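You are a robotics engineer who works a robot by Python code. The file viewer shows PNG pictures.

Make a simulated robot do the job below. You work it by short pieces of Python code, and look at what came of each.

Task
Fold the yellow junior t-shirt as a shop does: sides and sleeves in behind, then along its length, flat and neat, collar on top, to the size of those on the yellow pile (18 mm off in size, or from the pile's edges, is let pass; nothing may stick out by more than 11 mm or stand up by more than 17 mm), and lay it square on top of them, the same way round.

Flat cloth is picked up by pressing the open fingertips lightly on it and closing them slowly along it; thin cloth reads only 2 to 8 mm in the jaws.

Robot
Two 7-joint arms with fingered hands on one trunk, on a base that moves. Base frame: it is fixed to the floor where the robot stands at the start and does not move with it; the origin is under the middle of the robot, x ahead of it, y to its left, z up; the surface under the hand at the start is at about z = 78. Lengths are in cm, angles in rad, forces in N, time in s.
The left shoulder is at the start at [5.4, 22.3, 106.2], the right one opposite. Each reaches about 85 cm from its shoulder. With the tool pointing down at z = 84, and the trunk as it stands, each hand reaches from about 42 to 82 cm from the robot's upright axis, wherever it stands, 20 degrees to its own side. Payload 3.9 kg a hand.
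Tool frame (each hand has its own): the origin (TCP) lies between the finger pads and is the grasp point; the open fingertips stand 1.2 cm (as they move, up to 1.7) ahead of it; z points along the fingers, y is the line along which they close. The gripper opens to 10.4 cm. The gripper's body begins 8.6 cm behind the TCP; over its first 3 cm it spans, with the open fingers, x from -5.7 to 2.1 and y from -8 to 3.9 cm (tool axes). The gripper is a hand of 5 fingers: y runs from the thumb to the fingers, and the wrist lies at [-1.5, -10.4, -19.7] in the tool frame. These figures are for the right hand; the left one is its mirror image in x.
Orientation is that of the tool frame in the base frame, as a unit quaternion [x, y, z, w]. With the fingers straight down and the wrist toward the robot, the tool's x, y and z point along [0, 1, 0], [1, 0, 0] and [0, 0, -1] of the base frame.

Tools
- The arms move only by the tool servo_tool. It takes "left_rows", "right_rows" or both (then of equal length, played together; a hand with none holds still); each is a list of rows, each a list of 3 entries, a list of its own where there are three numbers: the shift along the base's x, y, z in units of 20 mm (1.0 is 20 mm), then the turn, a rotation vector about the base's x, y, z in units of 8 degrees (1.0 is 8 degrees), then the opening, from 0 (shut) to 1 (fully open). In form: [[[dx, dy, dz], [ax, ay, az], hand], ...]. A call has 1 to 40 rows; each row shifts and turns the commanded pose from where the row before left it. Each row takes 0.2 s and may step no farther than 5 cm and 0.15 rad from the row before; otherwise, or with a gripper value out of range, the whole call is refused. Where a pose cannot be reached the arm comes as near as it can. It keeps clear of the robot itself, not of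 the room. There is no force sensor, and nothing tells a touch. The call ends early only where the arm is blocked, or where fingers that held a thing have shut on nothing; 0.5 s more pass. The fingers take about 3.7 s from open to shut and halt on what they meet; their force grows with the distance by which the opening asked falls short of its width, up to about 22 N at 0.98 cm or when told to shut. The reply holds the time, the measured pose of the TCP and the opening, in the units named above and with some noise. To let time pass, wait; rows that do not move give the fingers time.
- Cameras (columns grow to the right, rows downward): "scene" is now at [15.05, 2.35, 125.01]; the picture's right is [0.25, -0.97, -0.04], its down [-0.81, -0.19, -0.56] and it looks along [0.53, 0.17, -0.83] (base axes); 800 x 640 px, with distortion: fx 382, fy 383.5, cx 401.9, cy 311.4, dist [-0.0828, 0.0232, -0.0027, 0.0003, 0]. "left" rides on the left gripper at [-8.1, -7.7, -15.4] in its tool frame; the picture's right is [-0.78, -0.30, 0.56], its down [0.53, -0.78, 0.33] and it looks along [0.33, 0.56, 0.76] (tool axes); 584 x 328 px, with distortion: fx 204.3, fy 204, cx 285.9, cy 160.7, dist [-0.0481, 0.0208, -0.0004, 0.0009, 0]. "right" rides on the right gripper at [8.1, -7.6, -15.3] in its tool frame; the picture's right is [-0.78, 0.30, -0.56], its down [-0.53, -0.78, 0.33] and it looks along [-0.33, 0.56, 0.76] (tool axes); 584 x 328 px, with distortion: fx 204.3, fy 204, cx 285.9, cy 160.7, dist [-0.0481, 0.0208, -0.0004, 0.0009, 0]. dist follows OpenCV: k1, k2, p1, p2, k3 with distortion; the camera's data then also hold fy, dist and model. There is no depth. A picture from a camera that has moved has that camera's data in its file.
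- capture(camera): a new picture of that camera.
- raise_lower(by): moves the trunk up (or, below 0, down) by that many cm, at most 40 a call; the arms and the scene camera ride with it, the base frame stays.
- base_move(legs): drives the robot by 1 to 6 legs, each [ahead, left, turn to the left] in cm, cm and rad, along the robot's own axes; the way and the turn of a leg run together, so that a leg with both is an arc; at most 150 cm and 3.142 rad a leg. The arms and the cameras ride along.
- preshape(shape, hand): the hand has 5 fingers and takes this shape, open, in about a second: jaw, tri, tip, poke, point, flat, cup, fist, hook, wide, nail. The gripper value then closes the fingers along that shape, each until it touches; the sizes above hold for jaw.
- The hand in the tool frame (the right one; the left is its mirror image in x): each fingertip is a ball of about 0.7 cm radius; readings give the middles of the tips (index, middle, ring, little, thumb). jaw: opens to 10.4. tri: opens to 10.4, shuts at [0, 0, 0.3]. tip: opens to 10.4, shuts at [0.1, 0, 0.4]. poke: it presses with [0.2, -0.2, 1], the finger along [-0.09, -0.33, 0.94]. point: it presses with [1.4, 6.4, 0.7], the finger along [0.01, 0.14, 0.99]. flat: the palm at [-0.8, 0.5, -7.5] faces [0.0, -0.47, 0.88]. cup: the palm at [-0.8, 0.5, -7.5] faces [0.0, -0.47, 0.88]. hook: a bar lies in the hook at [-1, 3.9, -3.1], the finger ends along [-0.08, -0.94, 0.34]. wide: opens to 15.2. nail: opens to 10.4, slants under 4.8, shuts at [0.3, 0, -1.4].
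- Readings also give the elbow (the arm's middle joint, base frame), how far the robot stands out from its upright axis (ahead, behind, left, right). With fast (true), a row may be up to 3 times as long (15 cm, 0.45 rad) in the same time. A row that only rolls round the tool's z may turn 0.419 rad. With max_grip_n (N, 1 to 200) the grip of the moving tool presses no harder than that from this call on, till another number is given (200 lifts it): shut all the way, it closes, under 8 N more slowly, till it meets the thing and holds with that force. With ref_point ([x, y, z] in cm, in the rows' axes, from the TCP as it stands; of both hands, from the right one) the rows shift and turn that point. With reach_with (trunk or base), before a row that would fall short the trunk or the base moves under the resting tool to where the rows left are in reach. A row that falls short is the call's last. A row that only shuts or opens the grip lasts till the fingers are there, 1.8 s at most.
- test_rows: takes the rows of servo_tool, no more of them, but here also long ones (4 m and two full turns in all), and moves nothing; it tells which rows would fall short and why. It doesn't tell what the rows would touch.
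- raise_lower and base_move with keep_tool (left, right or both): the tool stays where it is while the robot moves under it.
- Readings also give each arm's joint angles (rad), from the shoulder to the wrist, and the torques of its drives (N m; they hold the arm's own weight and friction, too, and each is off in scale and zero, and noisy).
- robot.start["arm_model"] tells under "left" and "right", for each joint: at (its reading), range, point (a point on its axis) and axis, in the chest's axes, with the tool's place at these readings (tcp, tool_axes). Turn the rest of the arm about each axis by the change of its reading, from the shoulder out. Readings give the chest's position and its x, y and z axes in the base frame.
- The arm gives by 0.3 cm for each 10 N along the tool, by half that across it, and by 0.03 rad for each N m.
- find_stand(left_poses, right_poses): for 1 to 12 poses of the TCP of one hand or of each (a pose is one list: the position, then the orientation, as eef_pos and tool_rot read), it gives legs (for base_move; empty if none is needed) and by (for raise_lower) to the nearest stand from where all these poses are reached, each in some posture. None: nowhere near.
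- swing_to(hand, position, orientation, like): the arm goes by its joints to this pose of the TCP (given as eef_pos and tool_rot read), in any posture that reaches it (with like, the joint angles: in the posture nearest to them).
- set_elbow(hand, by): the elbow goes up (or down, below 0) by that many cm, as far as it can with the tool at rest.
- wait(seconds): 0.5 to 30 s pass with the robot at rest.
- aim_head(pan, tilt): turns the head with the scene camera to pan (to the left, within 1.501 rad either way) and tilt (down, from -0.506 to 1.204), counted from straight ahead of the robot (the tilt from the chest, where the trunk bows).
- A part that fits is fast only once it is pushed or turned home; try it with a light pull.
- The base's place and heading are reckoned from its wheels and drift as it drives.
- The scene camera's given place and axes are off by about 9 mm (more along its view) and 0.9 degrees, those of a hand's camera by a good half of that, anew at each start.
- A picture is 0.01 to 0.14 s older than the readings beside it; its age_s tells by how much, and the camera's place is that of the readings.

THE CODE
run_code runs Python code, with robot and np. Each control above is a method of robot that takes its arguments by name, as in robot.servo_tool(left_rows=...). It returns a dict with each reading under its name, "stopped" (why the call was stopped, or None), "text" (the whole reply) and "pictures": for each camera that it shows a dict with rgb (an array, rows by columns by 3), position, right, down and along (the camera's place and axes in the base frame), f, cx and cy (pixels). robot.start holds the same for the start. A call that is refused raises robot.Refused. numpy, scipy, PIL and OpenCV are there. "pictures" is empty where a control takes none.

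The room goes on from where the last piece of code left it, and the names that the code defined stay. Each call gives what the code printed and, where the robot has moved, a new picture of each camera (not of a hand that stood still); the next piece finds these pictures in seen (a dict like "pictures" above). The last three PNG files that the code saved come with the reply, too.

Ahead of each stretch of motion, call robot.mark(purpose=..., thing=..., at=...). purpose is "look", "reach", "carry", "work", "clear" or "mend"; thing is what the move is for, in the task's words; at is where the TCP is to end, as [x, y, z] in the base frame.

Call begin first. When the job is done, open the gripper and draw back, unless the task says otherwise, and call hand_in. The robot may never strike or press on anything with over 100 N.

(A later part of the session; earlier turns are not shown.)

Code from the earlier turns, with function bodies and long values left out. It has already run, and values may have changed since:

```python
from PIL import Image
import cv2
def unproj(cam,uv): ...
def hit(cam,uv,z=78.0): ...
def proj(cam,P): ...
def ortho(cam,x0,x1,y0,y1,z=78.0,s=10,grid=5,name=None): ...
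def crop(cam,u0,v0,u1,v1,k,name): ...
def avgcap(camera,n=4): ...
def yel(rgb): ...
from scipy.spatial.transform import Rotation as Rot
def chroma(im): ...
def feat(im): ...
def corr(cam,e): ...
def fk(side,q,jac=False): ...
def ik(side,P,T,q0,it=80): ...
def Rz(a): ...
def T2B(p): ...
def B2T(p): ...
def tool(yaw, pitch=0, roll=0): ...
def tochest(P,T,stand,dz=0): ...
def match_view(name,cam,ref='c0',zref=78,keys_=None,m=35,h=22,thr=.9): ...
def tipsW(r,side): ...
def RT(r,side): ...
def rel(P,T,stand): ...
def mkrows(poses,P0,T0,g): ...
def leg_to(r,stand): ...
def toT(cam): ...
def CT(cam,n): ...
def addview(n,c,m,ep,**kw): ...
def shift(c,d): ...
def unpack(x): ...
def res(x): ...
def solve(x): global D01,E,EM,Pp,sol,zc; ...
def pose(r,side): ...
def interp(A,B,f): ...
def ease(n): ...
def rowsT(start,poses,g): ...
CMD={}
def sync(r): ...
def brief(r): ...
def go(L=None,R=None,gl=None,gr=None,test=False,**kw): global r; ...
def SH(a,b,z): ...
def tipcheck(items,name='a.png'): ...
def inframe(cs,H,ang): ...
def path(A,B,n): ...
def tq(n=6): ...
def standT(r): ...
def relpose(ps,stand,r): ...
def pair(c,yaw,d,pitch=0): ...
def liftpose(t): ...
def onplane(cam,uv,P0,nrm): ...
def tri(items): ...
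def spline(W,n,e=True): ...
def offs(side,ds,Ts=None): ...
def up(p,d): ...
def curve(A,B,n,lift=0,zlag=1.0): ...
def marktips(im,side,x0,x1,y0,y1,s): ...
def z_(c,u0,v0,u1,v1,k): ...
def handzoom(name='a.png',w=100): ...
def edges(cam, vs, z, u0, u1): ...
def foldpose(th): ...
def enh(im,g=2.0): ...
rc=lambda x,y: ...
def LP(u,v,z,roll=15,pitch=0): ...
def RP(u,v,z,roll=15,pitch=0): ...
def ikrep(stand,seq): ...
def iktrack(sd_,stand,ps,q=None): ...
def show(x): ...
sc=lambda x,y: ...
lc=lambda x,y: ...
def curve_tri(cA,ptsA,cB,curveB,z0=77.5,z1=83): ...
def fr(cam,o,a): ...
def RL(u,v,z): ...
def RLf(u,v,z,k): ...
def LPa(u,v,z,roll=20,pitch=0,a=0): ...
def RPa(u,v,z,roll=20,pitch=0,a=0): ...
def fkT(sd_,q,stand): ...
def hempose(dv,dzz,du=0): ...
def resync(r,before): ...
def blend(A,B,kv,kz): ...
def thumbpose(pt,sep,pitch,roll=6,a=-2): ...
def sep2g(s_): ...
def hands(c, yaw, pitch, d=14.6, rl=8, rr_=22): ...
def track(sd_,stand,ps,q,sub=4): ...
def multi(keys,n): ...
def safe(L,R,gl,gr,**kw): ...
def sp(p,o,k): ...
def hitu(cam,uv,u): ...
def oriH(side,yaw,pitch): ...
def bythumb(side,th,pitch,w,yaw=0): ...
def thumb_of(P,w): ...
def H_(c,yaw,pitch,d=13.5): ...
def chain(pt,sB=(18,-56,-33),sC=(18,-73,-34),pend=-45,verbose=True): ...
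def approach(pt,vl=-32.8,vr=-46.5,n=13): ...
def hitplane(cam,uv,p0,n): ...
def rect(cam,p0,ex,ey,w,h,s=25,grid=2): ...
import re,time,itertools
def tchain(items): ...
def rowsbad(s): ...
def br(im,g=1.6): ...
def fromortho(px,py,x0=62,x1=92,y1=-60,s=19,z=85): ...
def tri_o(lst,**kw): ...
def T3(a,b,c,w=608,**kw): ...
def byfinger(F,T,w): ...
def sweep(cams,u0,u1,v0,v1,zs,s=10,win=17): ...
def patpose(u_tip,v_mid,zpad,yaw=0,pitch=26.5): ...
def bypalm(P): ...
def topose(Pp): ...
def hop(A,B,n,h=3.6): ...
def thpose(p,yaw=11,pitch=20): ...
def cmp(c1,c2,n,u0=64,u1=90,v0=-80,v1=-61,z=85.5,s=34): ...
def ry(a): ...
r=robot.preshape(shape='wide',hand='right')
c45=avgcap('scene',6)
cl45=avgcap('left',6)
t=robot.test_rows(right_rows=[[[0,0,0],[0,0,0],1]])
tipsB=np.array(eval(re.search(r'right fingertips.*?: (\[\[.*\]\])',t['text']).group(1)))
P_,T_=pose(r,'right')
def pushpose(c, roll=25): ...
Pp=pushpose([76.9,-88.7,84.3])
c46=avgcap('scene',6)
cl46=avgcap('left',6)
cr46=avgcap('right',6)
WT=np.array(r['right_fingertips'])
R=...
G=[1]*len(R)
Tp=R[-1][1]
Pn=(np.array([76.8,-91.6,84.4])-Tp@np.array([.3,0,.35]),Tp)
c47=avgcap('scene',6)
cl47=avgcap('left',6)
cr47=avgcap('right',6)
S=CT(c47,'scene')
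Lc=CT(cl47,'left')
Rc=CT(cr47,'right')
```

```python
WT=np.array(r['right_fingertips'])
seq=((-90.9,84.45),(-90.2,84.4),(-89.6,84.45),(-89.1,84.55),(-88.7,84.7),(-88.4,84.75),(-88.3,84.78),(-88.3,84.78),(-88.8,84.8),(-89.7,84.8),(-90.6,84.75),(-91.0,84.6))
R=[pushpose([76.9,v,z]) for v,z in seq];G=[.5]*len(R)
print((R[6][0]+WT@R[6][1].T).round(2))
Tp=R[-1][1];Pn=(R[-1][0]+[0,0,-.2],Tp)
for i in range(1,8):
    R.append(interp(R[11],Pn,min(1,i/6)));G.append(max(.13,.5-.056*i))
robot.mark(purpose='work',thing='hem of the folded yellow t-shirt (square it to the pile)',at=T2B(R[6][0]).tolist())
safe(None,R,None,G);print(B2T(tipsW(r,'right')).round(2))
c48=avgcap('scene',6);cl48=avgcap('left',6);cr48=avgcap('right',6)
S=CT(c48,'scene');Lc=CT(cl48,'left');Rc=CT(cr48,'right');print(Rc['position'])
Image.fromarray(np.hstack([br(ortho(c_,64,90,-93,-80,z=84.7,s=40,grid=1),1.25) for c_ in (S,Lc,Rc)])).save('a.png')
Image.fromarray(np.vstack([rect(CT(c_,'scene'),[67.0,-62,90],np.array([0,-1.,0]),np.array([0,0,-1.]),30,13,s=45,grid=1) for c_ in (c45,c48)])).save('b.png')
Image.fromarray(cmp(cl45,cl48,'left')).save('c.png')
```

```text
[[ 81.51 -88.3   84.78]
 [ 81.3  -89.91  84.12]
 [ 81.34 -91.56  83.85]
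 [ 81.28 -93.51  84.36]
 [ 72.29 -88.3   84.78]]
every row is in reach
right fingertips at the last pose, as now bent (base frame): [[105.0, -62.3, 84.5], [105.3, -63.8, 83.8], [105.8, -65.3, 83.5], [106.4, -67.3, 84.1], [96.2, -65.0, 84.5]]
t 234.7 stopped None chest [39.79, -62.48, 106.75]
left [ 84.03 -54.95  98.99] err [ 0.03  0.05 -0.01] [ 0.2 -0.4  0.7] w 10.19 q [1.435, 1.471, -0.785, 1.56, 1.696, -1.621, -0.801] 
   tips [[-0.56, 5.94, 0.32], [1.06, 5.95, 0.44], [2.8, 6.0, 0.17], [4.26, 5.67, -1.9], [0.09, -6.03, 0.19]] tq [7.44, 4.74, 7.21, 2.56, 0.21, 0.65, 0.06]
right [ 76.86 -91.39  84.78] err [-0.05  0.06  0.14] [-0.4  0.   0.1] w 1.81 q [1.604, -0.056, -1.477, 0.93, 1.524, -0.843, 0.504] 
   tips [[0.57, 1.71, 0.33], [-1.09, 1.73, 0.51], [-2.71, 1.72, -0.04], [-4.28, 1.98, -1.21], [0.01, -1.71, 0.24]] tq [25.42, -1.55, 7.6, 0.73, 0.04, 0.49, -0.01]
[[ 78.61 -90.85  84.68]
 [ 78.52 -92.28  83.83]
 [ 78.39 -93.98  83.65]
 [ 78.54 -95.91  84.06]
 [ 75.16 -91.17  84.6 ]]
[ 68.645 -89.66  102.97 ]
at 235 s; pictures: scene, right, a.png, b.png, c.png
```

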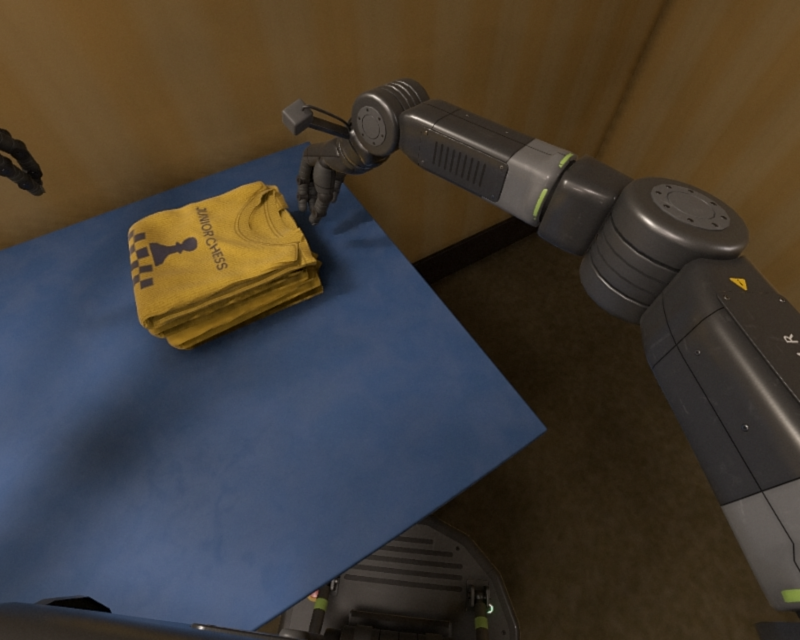

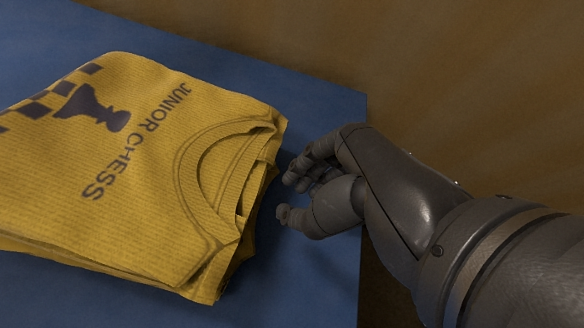

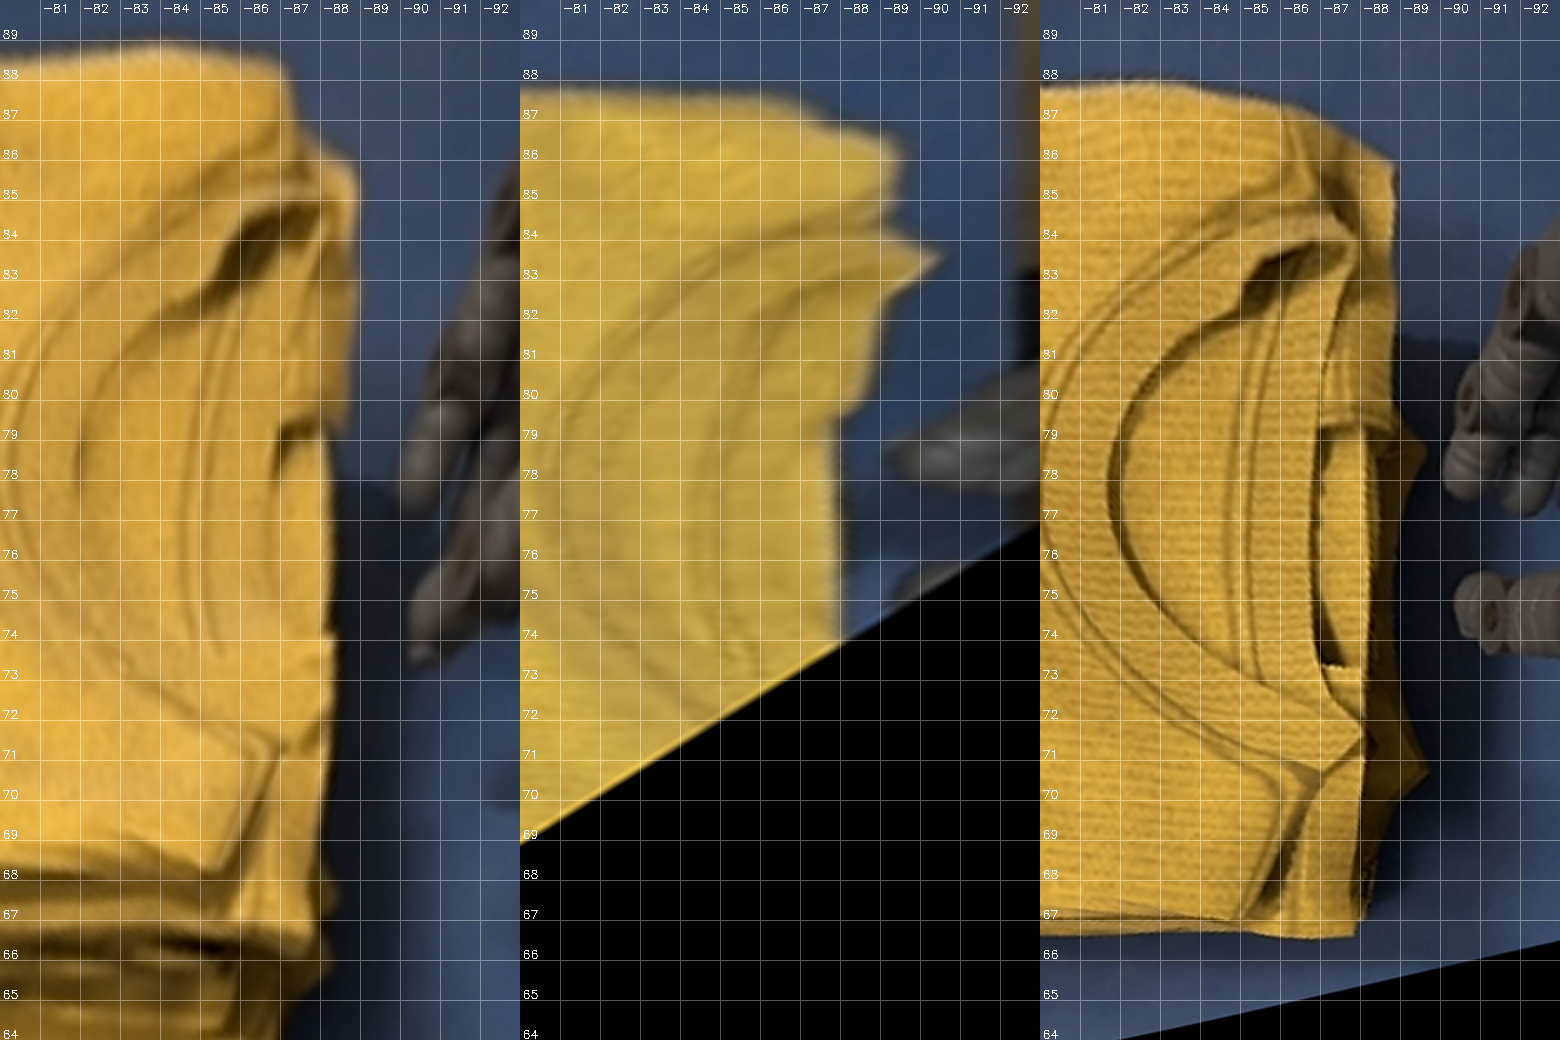

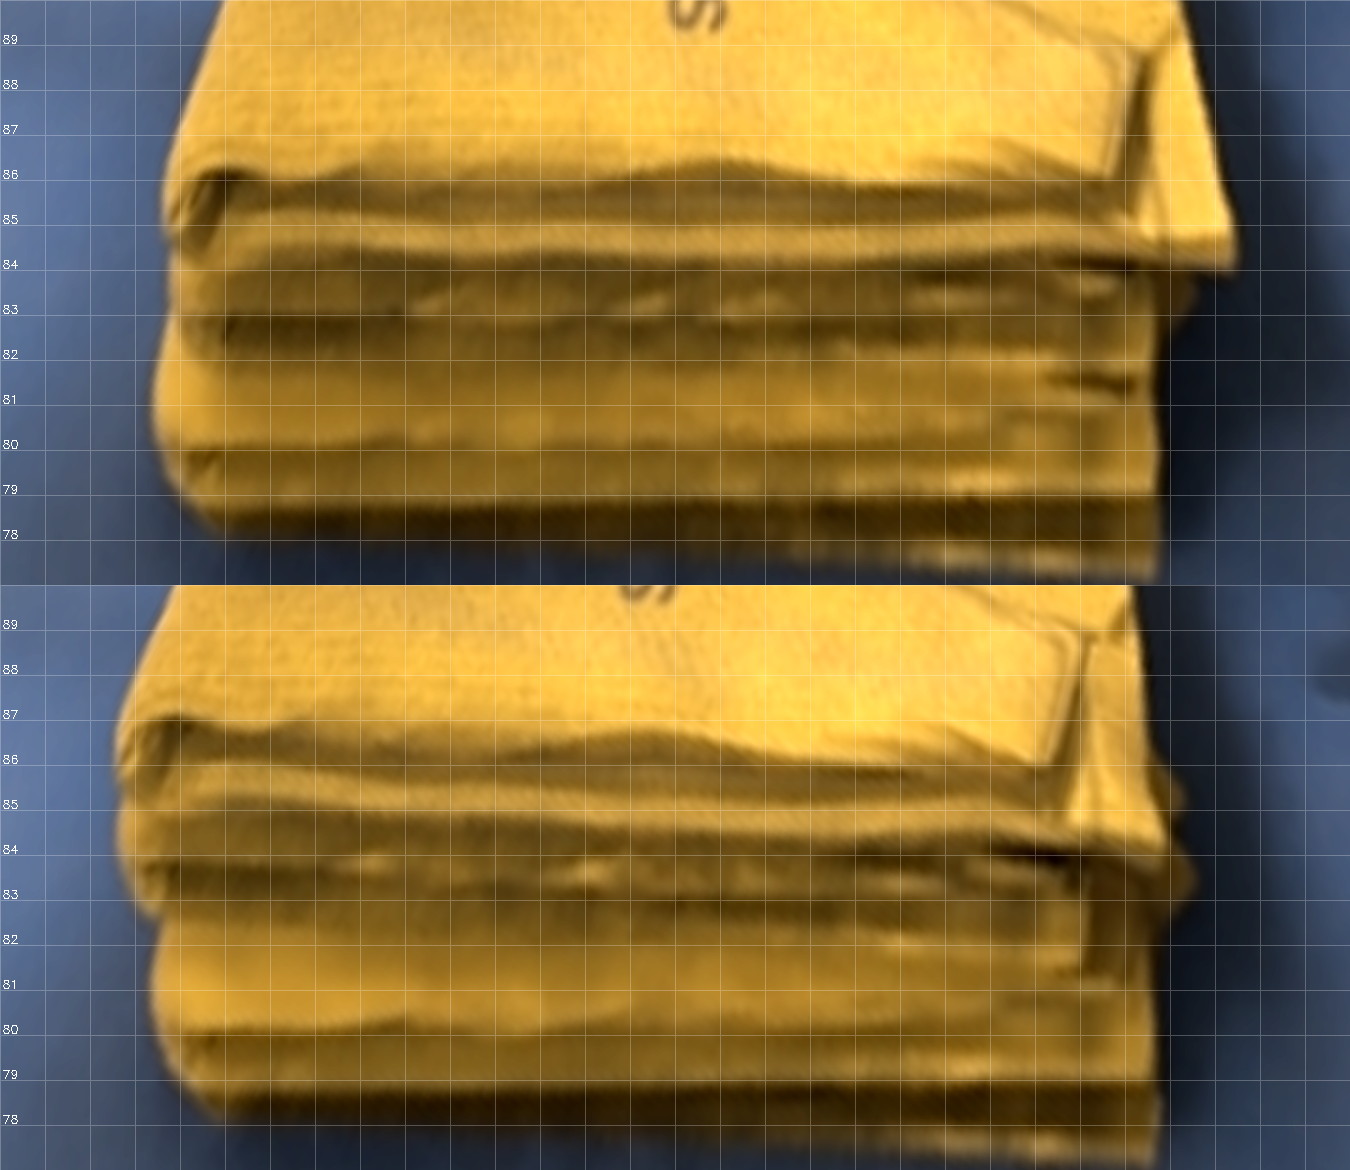

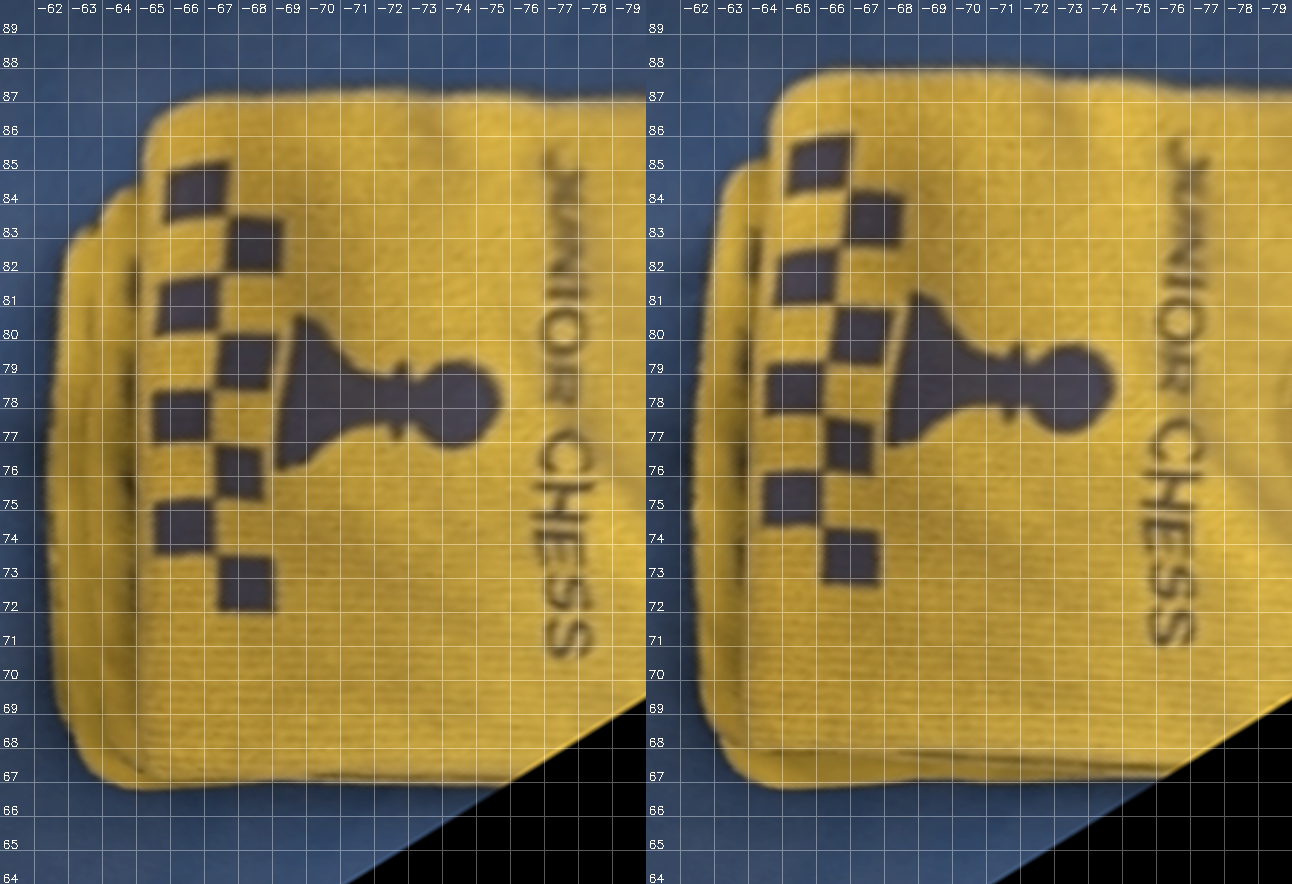

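```python
TS=tool(7,0)@ry(7)
hov=(np.array([76.8,-84.0,88.0]),TS)
R=multi([CMD['right'],(np.array([76.9,-91.3,87.5]),interp(CMD['right'],hov,.3)[1]),(np.array([76.8,-88,89]),interp(CMD['right'],hov,.7)[1]),hov],15)
G=[min(.9,.13+.056*(i+1)) for i in range(15)]
robot.mark(purpose='mend',thing='shoulders of the folded yellow t-shirt (draw them over the hem)',at=T2B([76.8,-84,84.6]).tolist())
safe(None,R,None,G);print(B2T(tipsW(r,'right')).round(2))
c49=avgcap('scene',6);cl49=avgcap('left',6);cr49=avgcap('right',6)
S=CT(c49,'scene');Lc=CT(cl49,'left');Rc=CT(cr49,'right');print(Rc['position'])
t=robot.test_rows(right_rows=[[[0,0,0],[0,0,0],.9]]);print(t['text'])
Image.fromarray(np.hstack([br(ortho(c_,62,91,-92,-61,z=85.5,s=19,grid=2),1.25) for c_ in (S,Lc,Rc)])).save('a.png')
```

```text
every row is in reach
right fingertips at the last pose, as now bent (base frame): [[99.7, -55.7, 87.7], [100.4, -57.2, 87.5], [101.1, -58.7, 87.7], [102.1, -60.1, 88.8], [96.9, -57.6, 87.7]]
t 238.2 stopped None chest [39.79, -62.43, 106.76]
left [ 84.04 -54.94  98.98] err [ 0.04  0.06 -0.02] [ 0.2 -0.4  0.7] w 10.19 q [1.436, 1.47, -0.785, 1.56, 1.695, -1.621, -0.801] 
   tips [[-0.56, 5.94, 0.32], [1.06, 5.95, 0.44], [2.8, 6.0, 0.17], [4.26, 5.67, -1.9], [0.09, -6.03, 0.19]] tq [7.65, 4.43, 7.19, 2.65, 0.2, 0.67, 0.11]
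right [ 76.77 -83.88  88.04] err [-0.03  0.12  0.04] [-0.3 -0.4  0.1] w 13.74 q [1.759, -0.244, -1.58, 0.942, 1.408, -0.939, 0.517] 
   tips [[0.54, 7.54, -0.75], [-1.16, 7.54, -0.66], [-2.78, 7.57, -1.0], [-4.31, 6.7, -2.6], [0.02, -7.63, -0.78]] tq [23.07, -0.09, 8.34, -0.93, -0.3, 0.59, 0.1]
[[ 84.19 -82.5   88.9 ]
 [ 84.4  -84.16  88.61]
 [ 84.63 -85.8   88.76]
 [ 83.97 -87.6   90.17]
 [ 69.2  -84.89  88.77]]
[ 67.195 -78.305 104.725]
every row is in reach
right fingertips at the last pose, as now bent (base frame): [[105.0, -53.4, 88.8], [105.7, -54.9, 88.6], [106.4, -56.5, 88.7], [106.4, -58.3, 90.2], [91.5, -60.2, 88.8]]
at 238 s; pictures: scene, right, a.png
```

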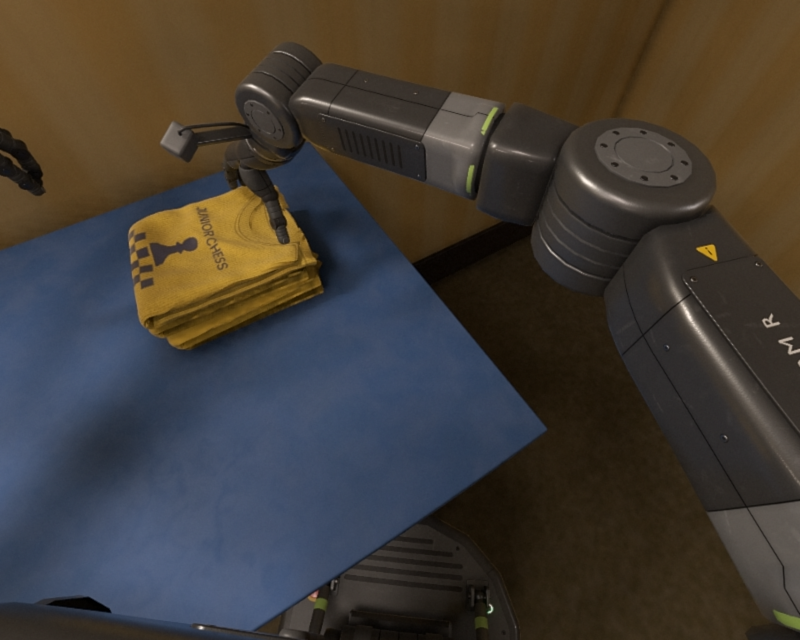

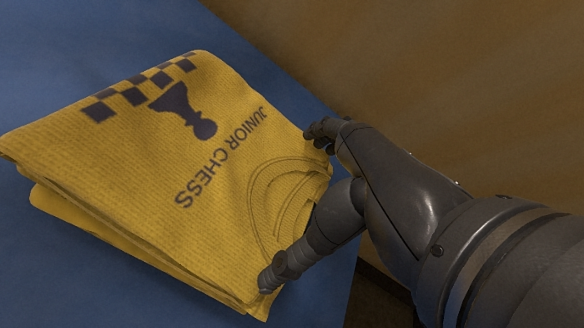

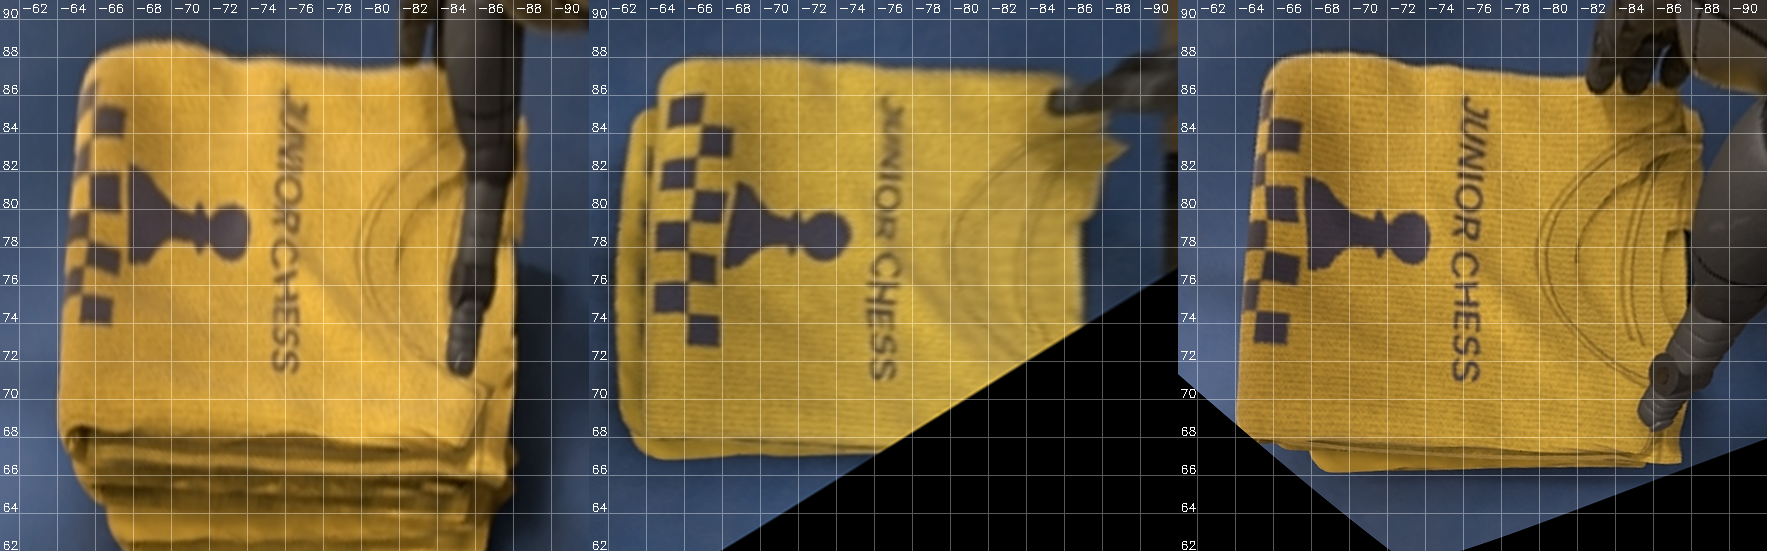

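```python
c50=avgcap('scene',4);cl50=avgcap('left',4);cr50=avgcap('right',4)
Image.fromarray(c50['rgb']).save('a.png')
Image.fromarray(np.vstack([cv2.resize(br(cl50['rgb'],1.2),None,fx=2,fy=2,interpolation=cv2.INTER_CUBIC),cv2.resize(br(cr50['rgb'],1.2),None,fx=2,fy=2,interpolation=cv2.INTER_CUBIC)])).save('b.png')
im=rect(CT(c50,'scene'),[67.0,-62,90],np.array([0,-1.,0]),np.array([0,0,-1.]),30,13,s=40,grid=1)
im2=br(ortho(CT(c50,'scene'),62,92,-92,-62,z=85.5,s=40,grid=1),1.25)
Image.fromarray(np.vstack([im2,im])).save('c.png')
```

```text
at 238 s; pictures: a.png, b.png, c.png
```

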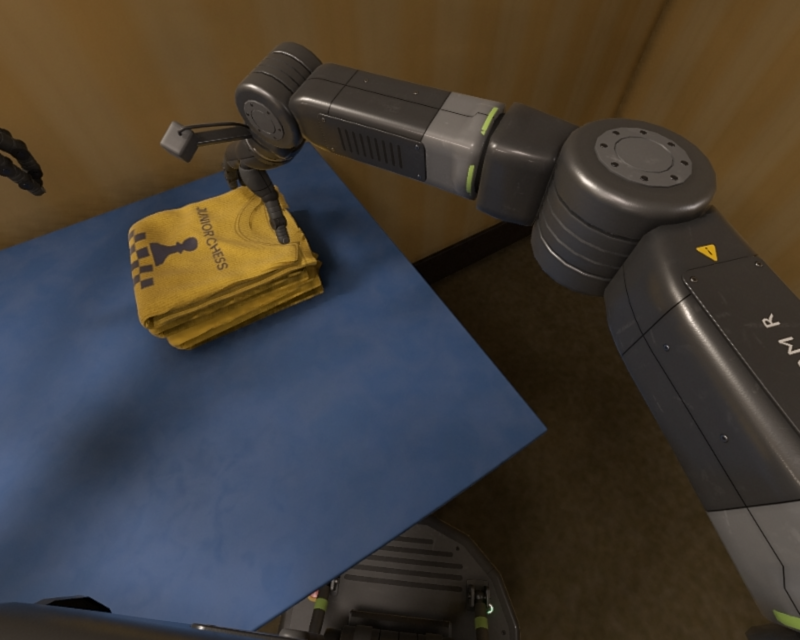

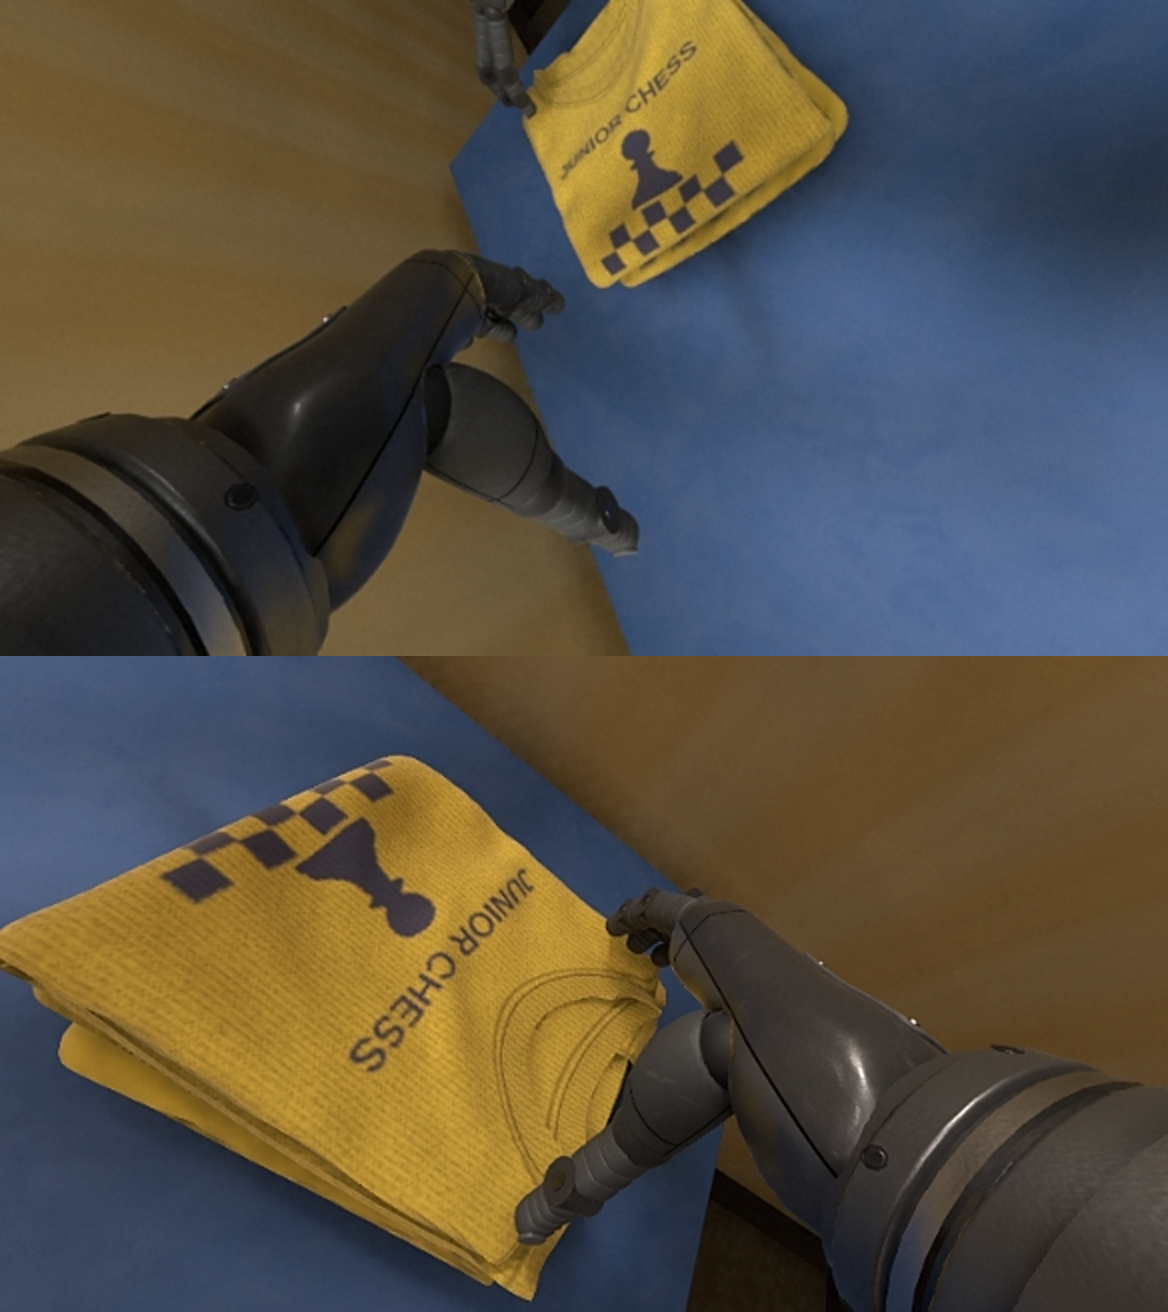

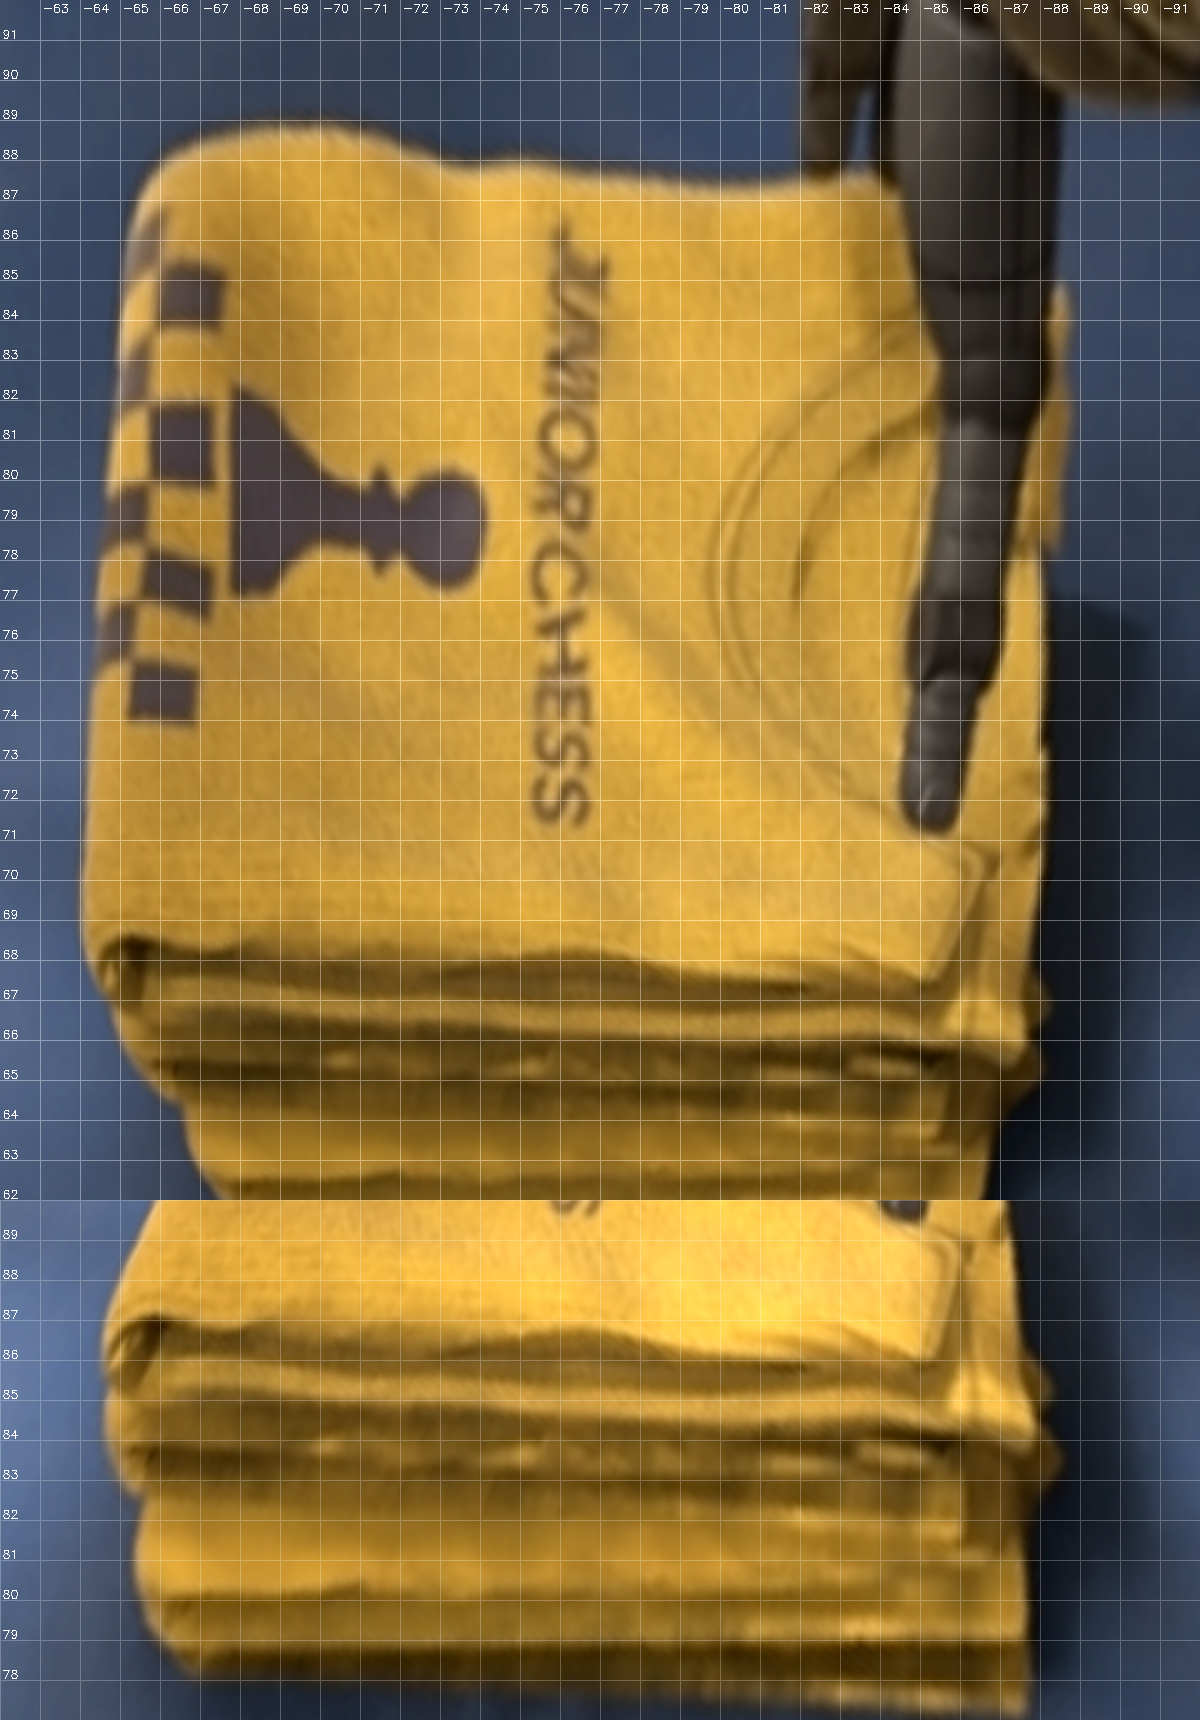

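```python
P0,T0=CMD['right']
def at(dv,z): return (np.array([P0[0],P0[1]+dv,z]),T0)
R=[at(0,87.0),at(0,85.9),at(0,85.15),at(0,84.85),at(0,84.85),at(-.2,84.85),at(-.5,84.85),at(-.8,84.85),at(-.95,84.85),at(-.95,84.85),at(-.95,85.3),at(-.95,86.4),at(-.6,87.5),at(0,88)]
robot.mark(purpose='work',thing='yellow junior t-shirt',at=T2B(R[9][0]).tolist())
safe(None,R,None,0.9)
c51=avgcap('scene',4);cl51=avgcap('left',4);cr51=avgcap('right',4)
Image.fromarray(cmp(c50,c51,'scene',62,92,-92,-62,85.5,28)).save('a.png')
Image.fromarray(cmp(cr50,cr51,'right',62,92,-92,-62,85.5,28)).save('b.png')
sv=lambda c:rect(CT(c,'scene'),[67.0,-62,90],np.array([0,-1.,0]),np.array([0,0,-1.]),30,13,s=40,grid=1)
Image.fromarray(np.vstack([sv(c50),sv(c51)])).save('c.png')
```

```text
every row is in reach
right fingertips at the last pose, as now bent (base frame): [[105.0, -53.4, 88.8], [105.7, -54.9, 88.6], [106.4, -56.5, 88.7], [106.4, -58.3, 90.2], [91.5, -60.2, 88.8]]
t 241.6 stopped None chest [39.77, -62.43, 106.79]
left [ 84.03 -54.95  98.98] err [ 0.03  0.05 -0.02] [ 0.2 -0.3  0.7] w 10.19 q [1.435, 1.47, -0.785, 1.56, 1.695, -1.621, -0.801] 
   tips [[-0.56, 5.94, 0.32], [1.06, 5.95, 0.44], [2.8, 6.0, 0.17], [4.26, 5.67, -1.9], [0.09, -6.03, 0.19]] tq [8.2, 4.02, 7.42, 3.02, 0.08, 0.56, 0.14]
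right [ 76.77 -83.94  88.05] err [-0.03  0.06  0.05] [-0.4 -0.3  0.1] w 13.64 q [1.761, -0.246, -1.585, 0.937, 1.417, -0.937, 0.513] 
   tips [[0.61, 7.49, -0.81], [-1.08, 7.47, -0.6], [-2.8, 7.62, -1.03], [-4.36, 7.21, -3.08], [0.02, -7.63, -0.78]] tq [22.82, 0.29, 7.77, -0.96, -0.2, 0.53, 0.11]
at 242 s; pictures: scene, a.png, b.png, c.png
```

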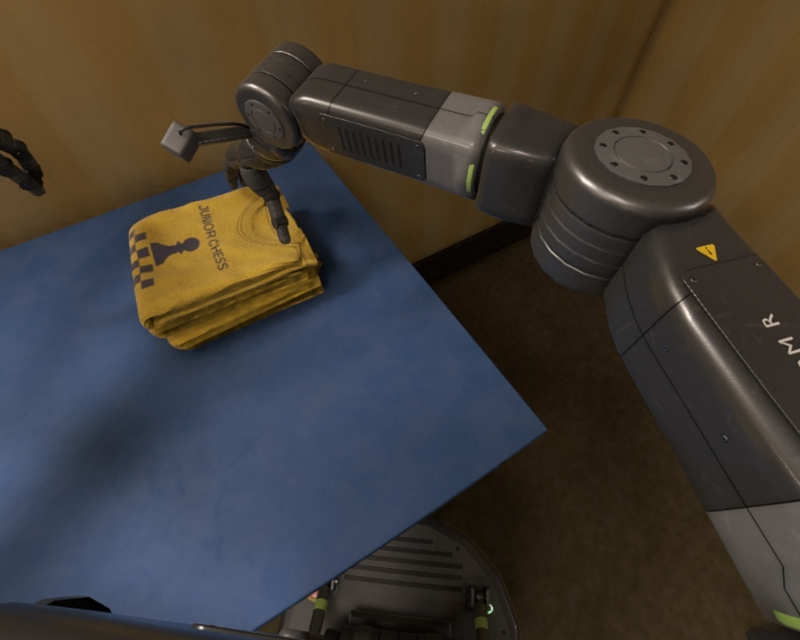

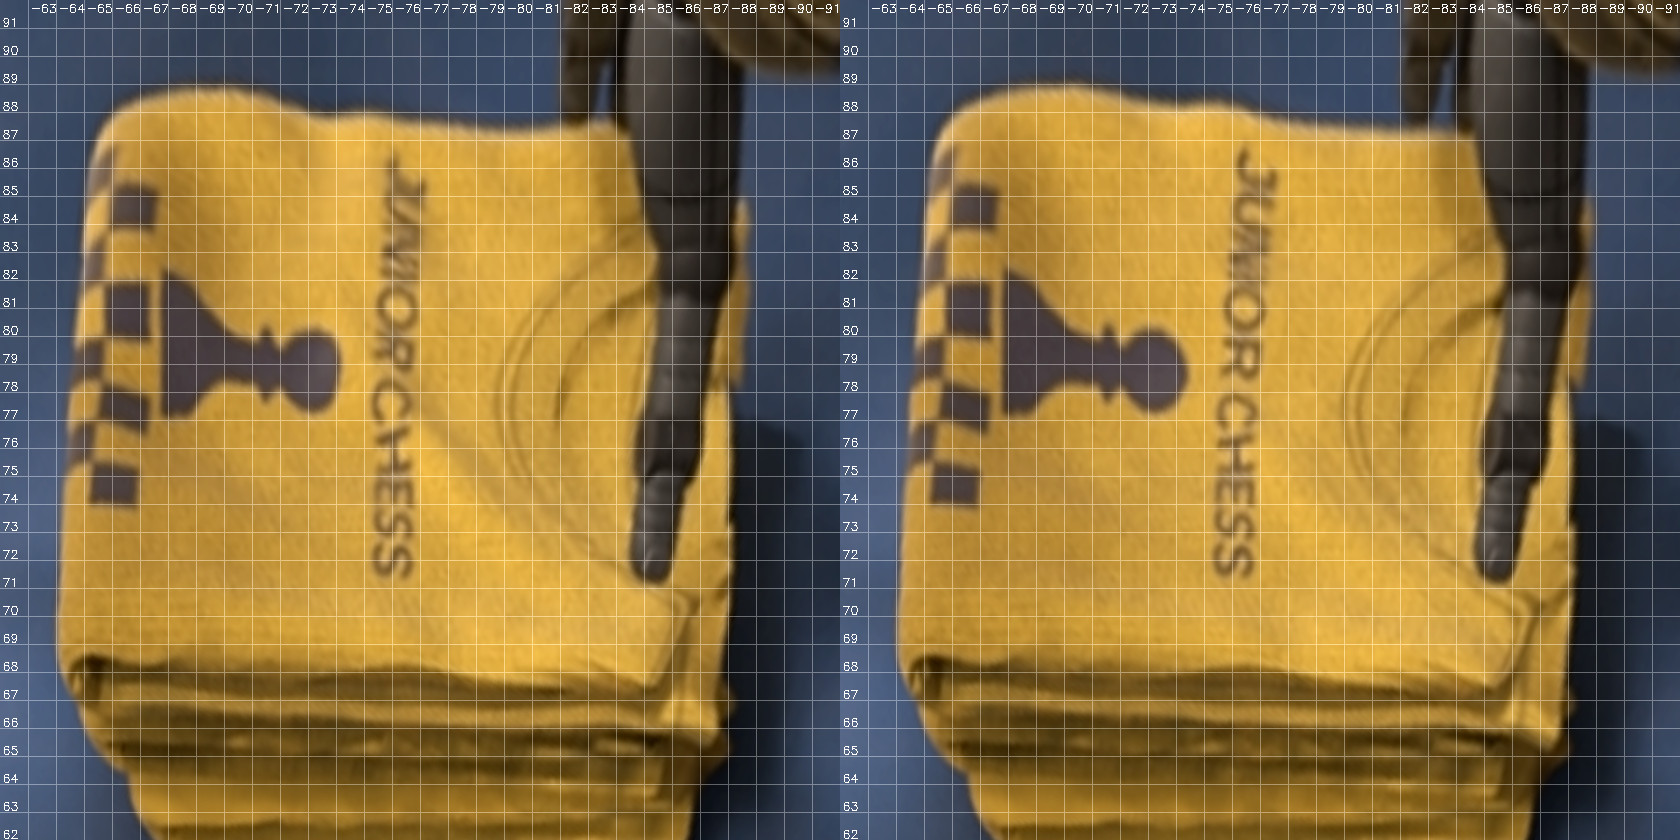

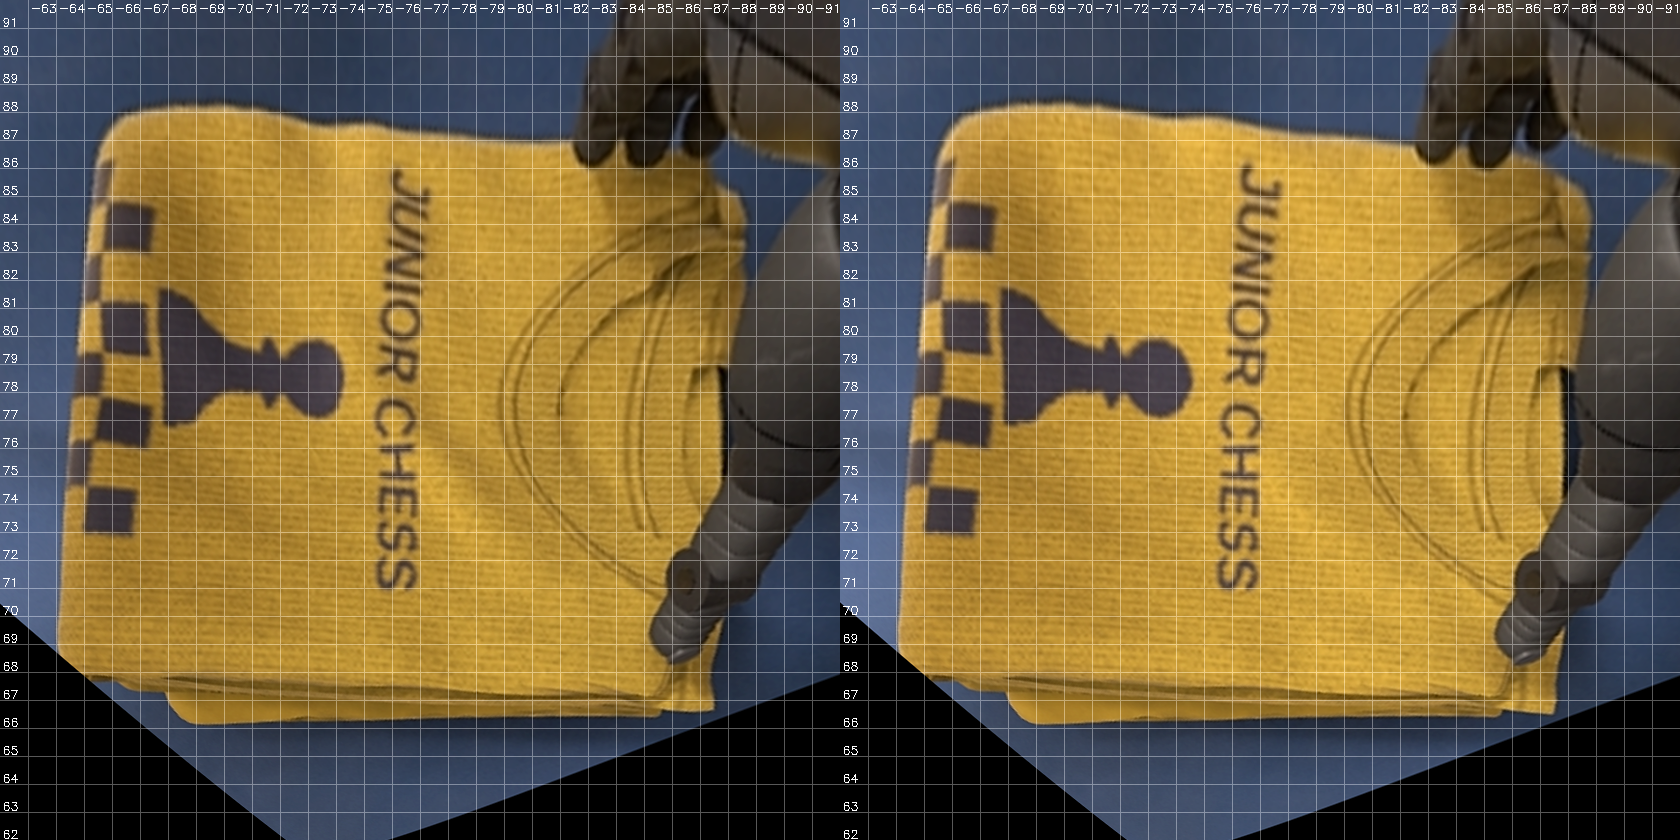

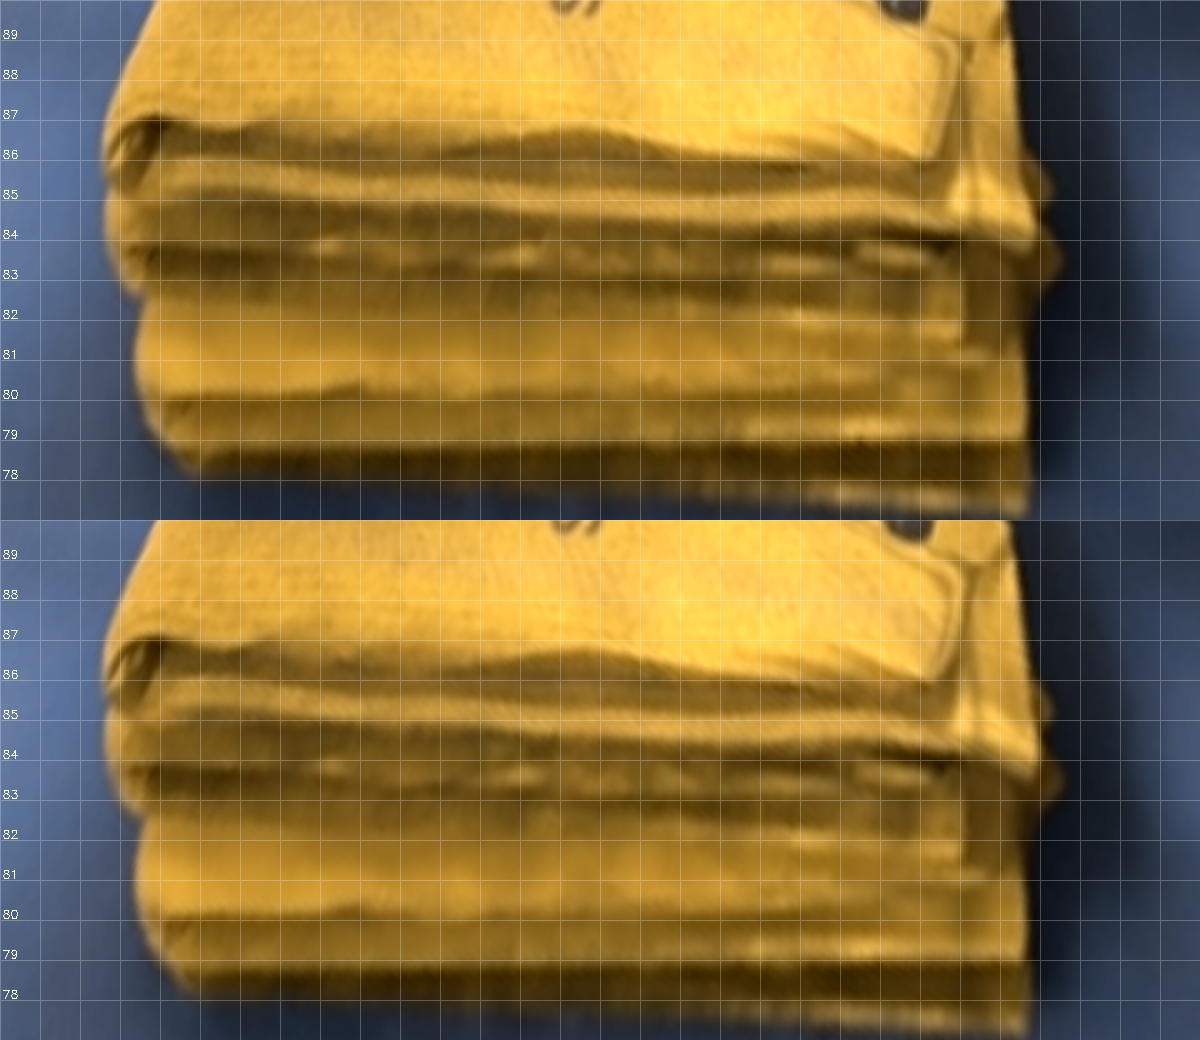

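```python
c52=avgcap('scene',10);cl52=avgcap('left',10);cr52=avgcap('right',10)
ims=[br(ortho(CT(c,n),63,90,-92,-81,z=85.3,s=50,grid=1),1.35) for c,n in((c52,'scene'),(cr52,'right'),(cl52,'left'))]
Image.fromarray(np.hstack(ims)).save('a.png')
for c,n in((c52,'scene'),(cr52,'right'),(cl52,'left')): print(n,CT(c,n)['position'])
Image.fromarray(cv2.resize(br(cl52['rgb'][0:160,230:440],1.25),None,fx=7,fy=7,interpolation=cv2.INTER_CUBIC)).save('b.png')
Image.fromarray(cv2.resize(br(c52['rgb'][170:360,115:340],1.35),None,fx=7,fy=7,interpolation=cv2.INTER_CUBIC)).save('c.png')
```

```text
scene [ 29.64  -79.136 124.808]
right [ 67.23  -78.367 104.758]
left [ 71.962 -51.216 113.905]
at 242 s; pictures: a.png, b.png, c.png
```

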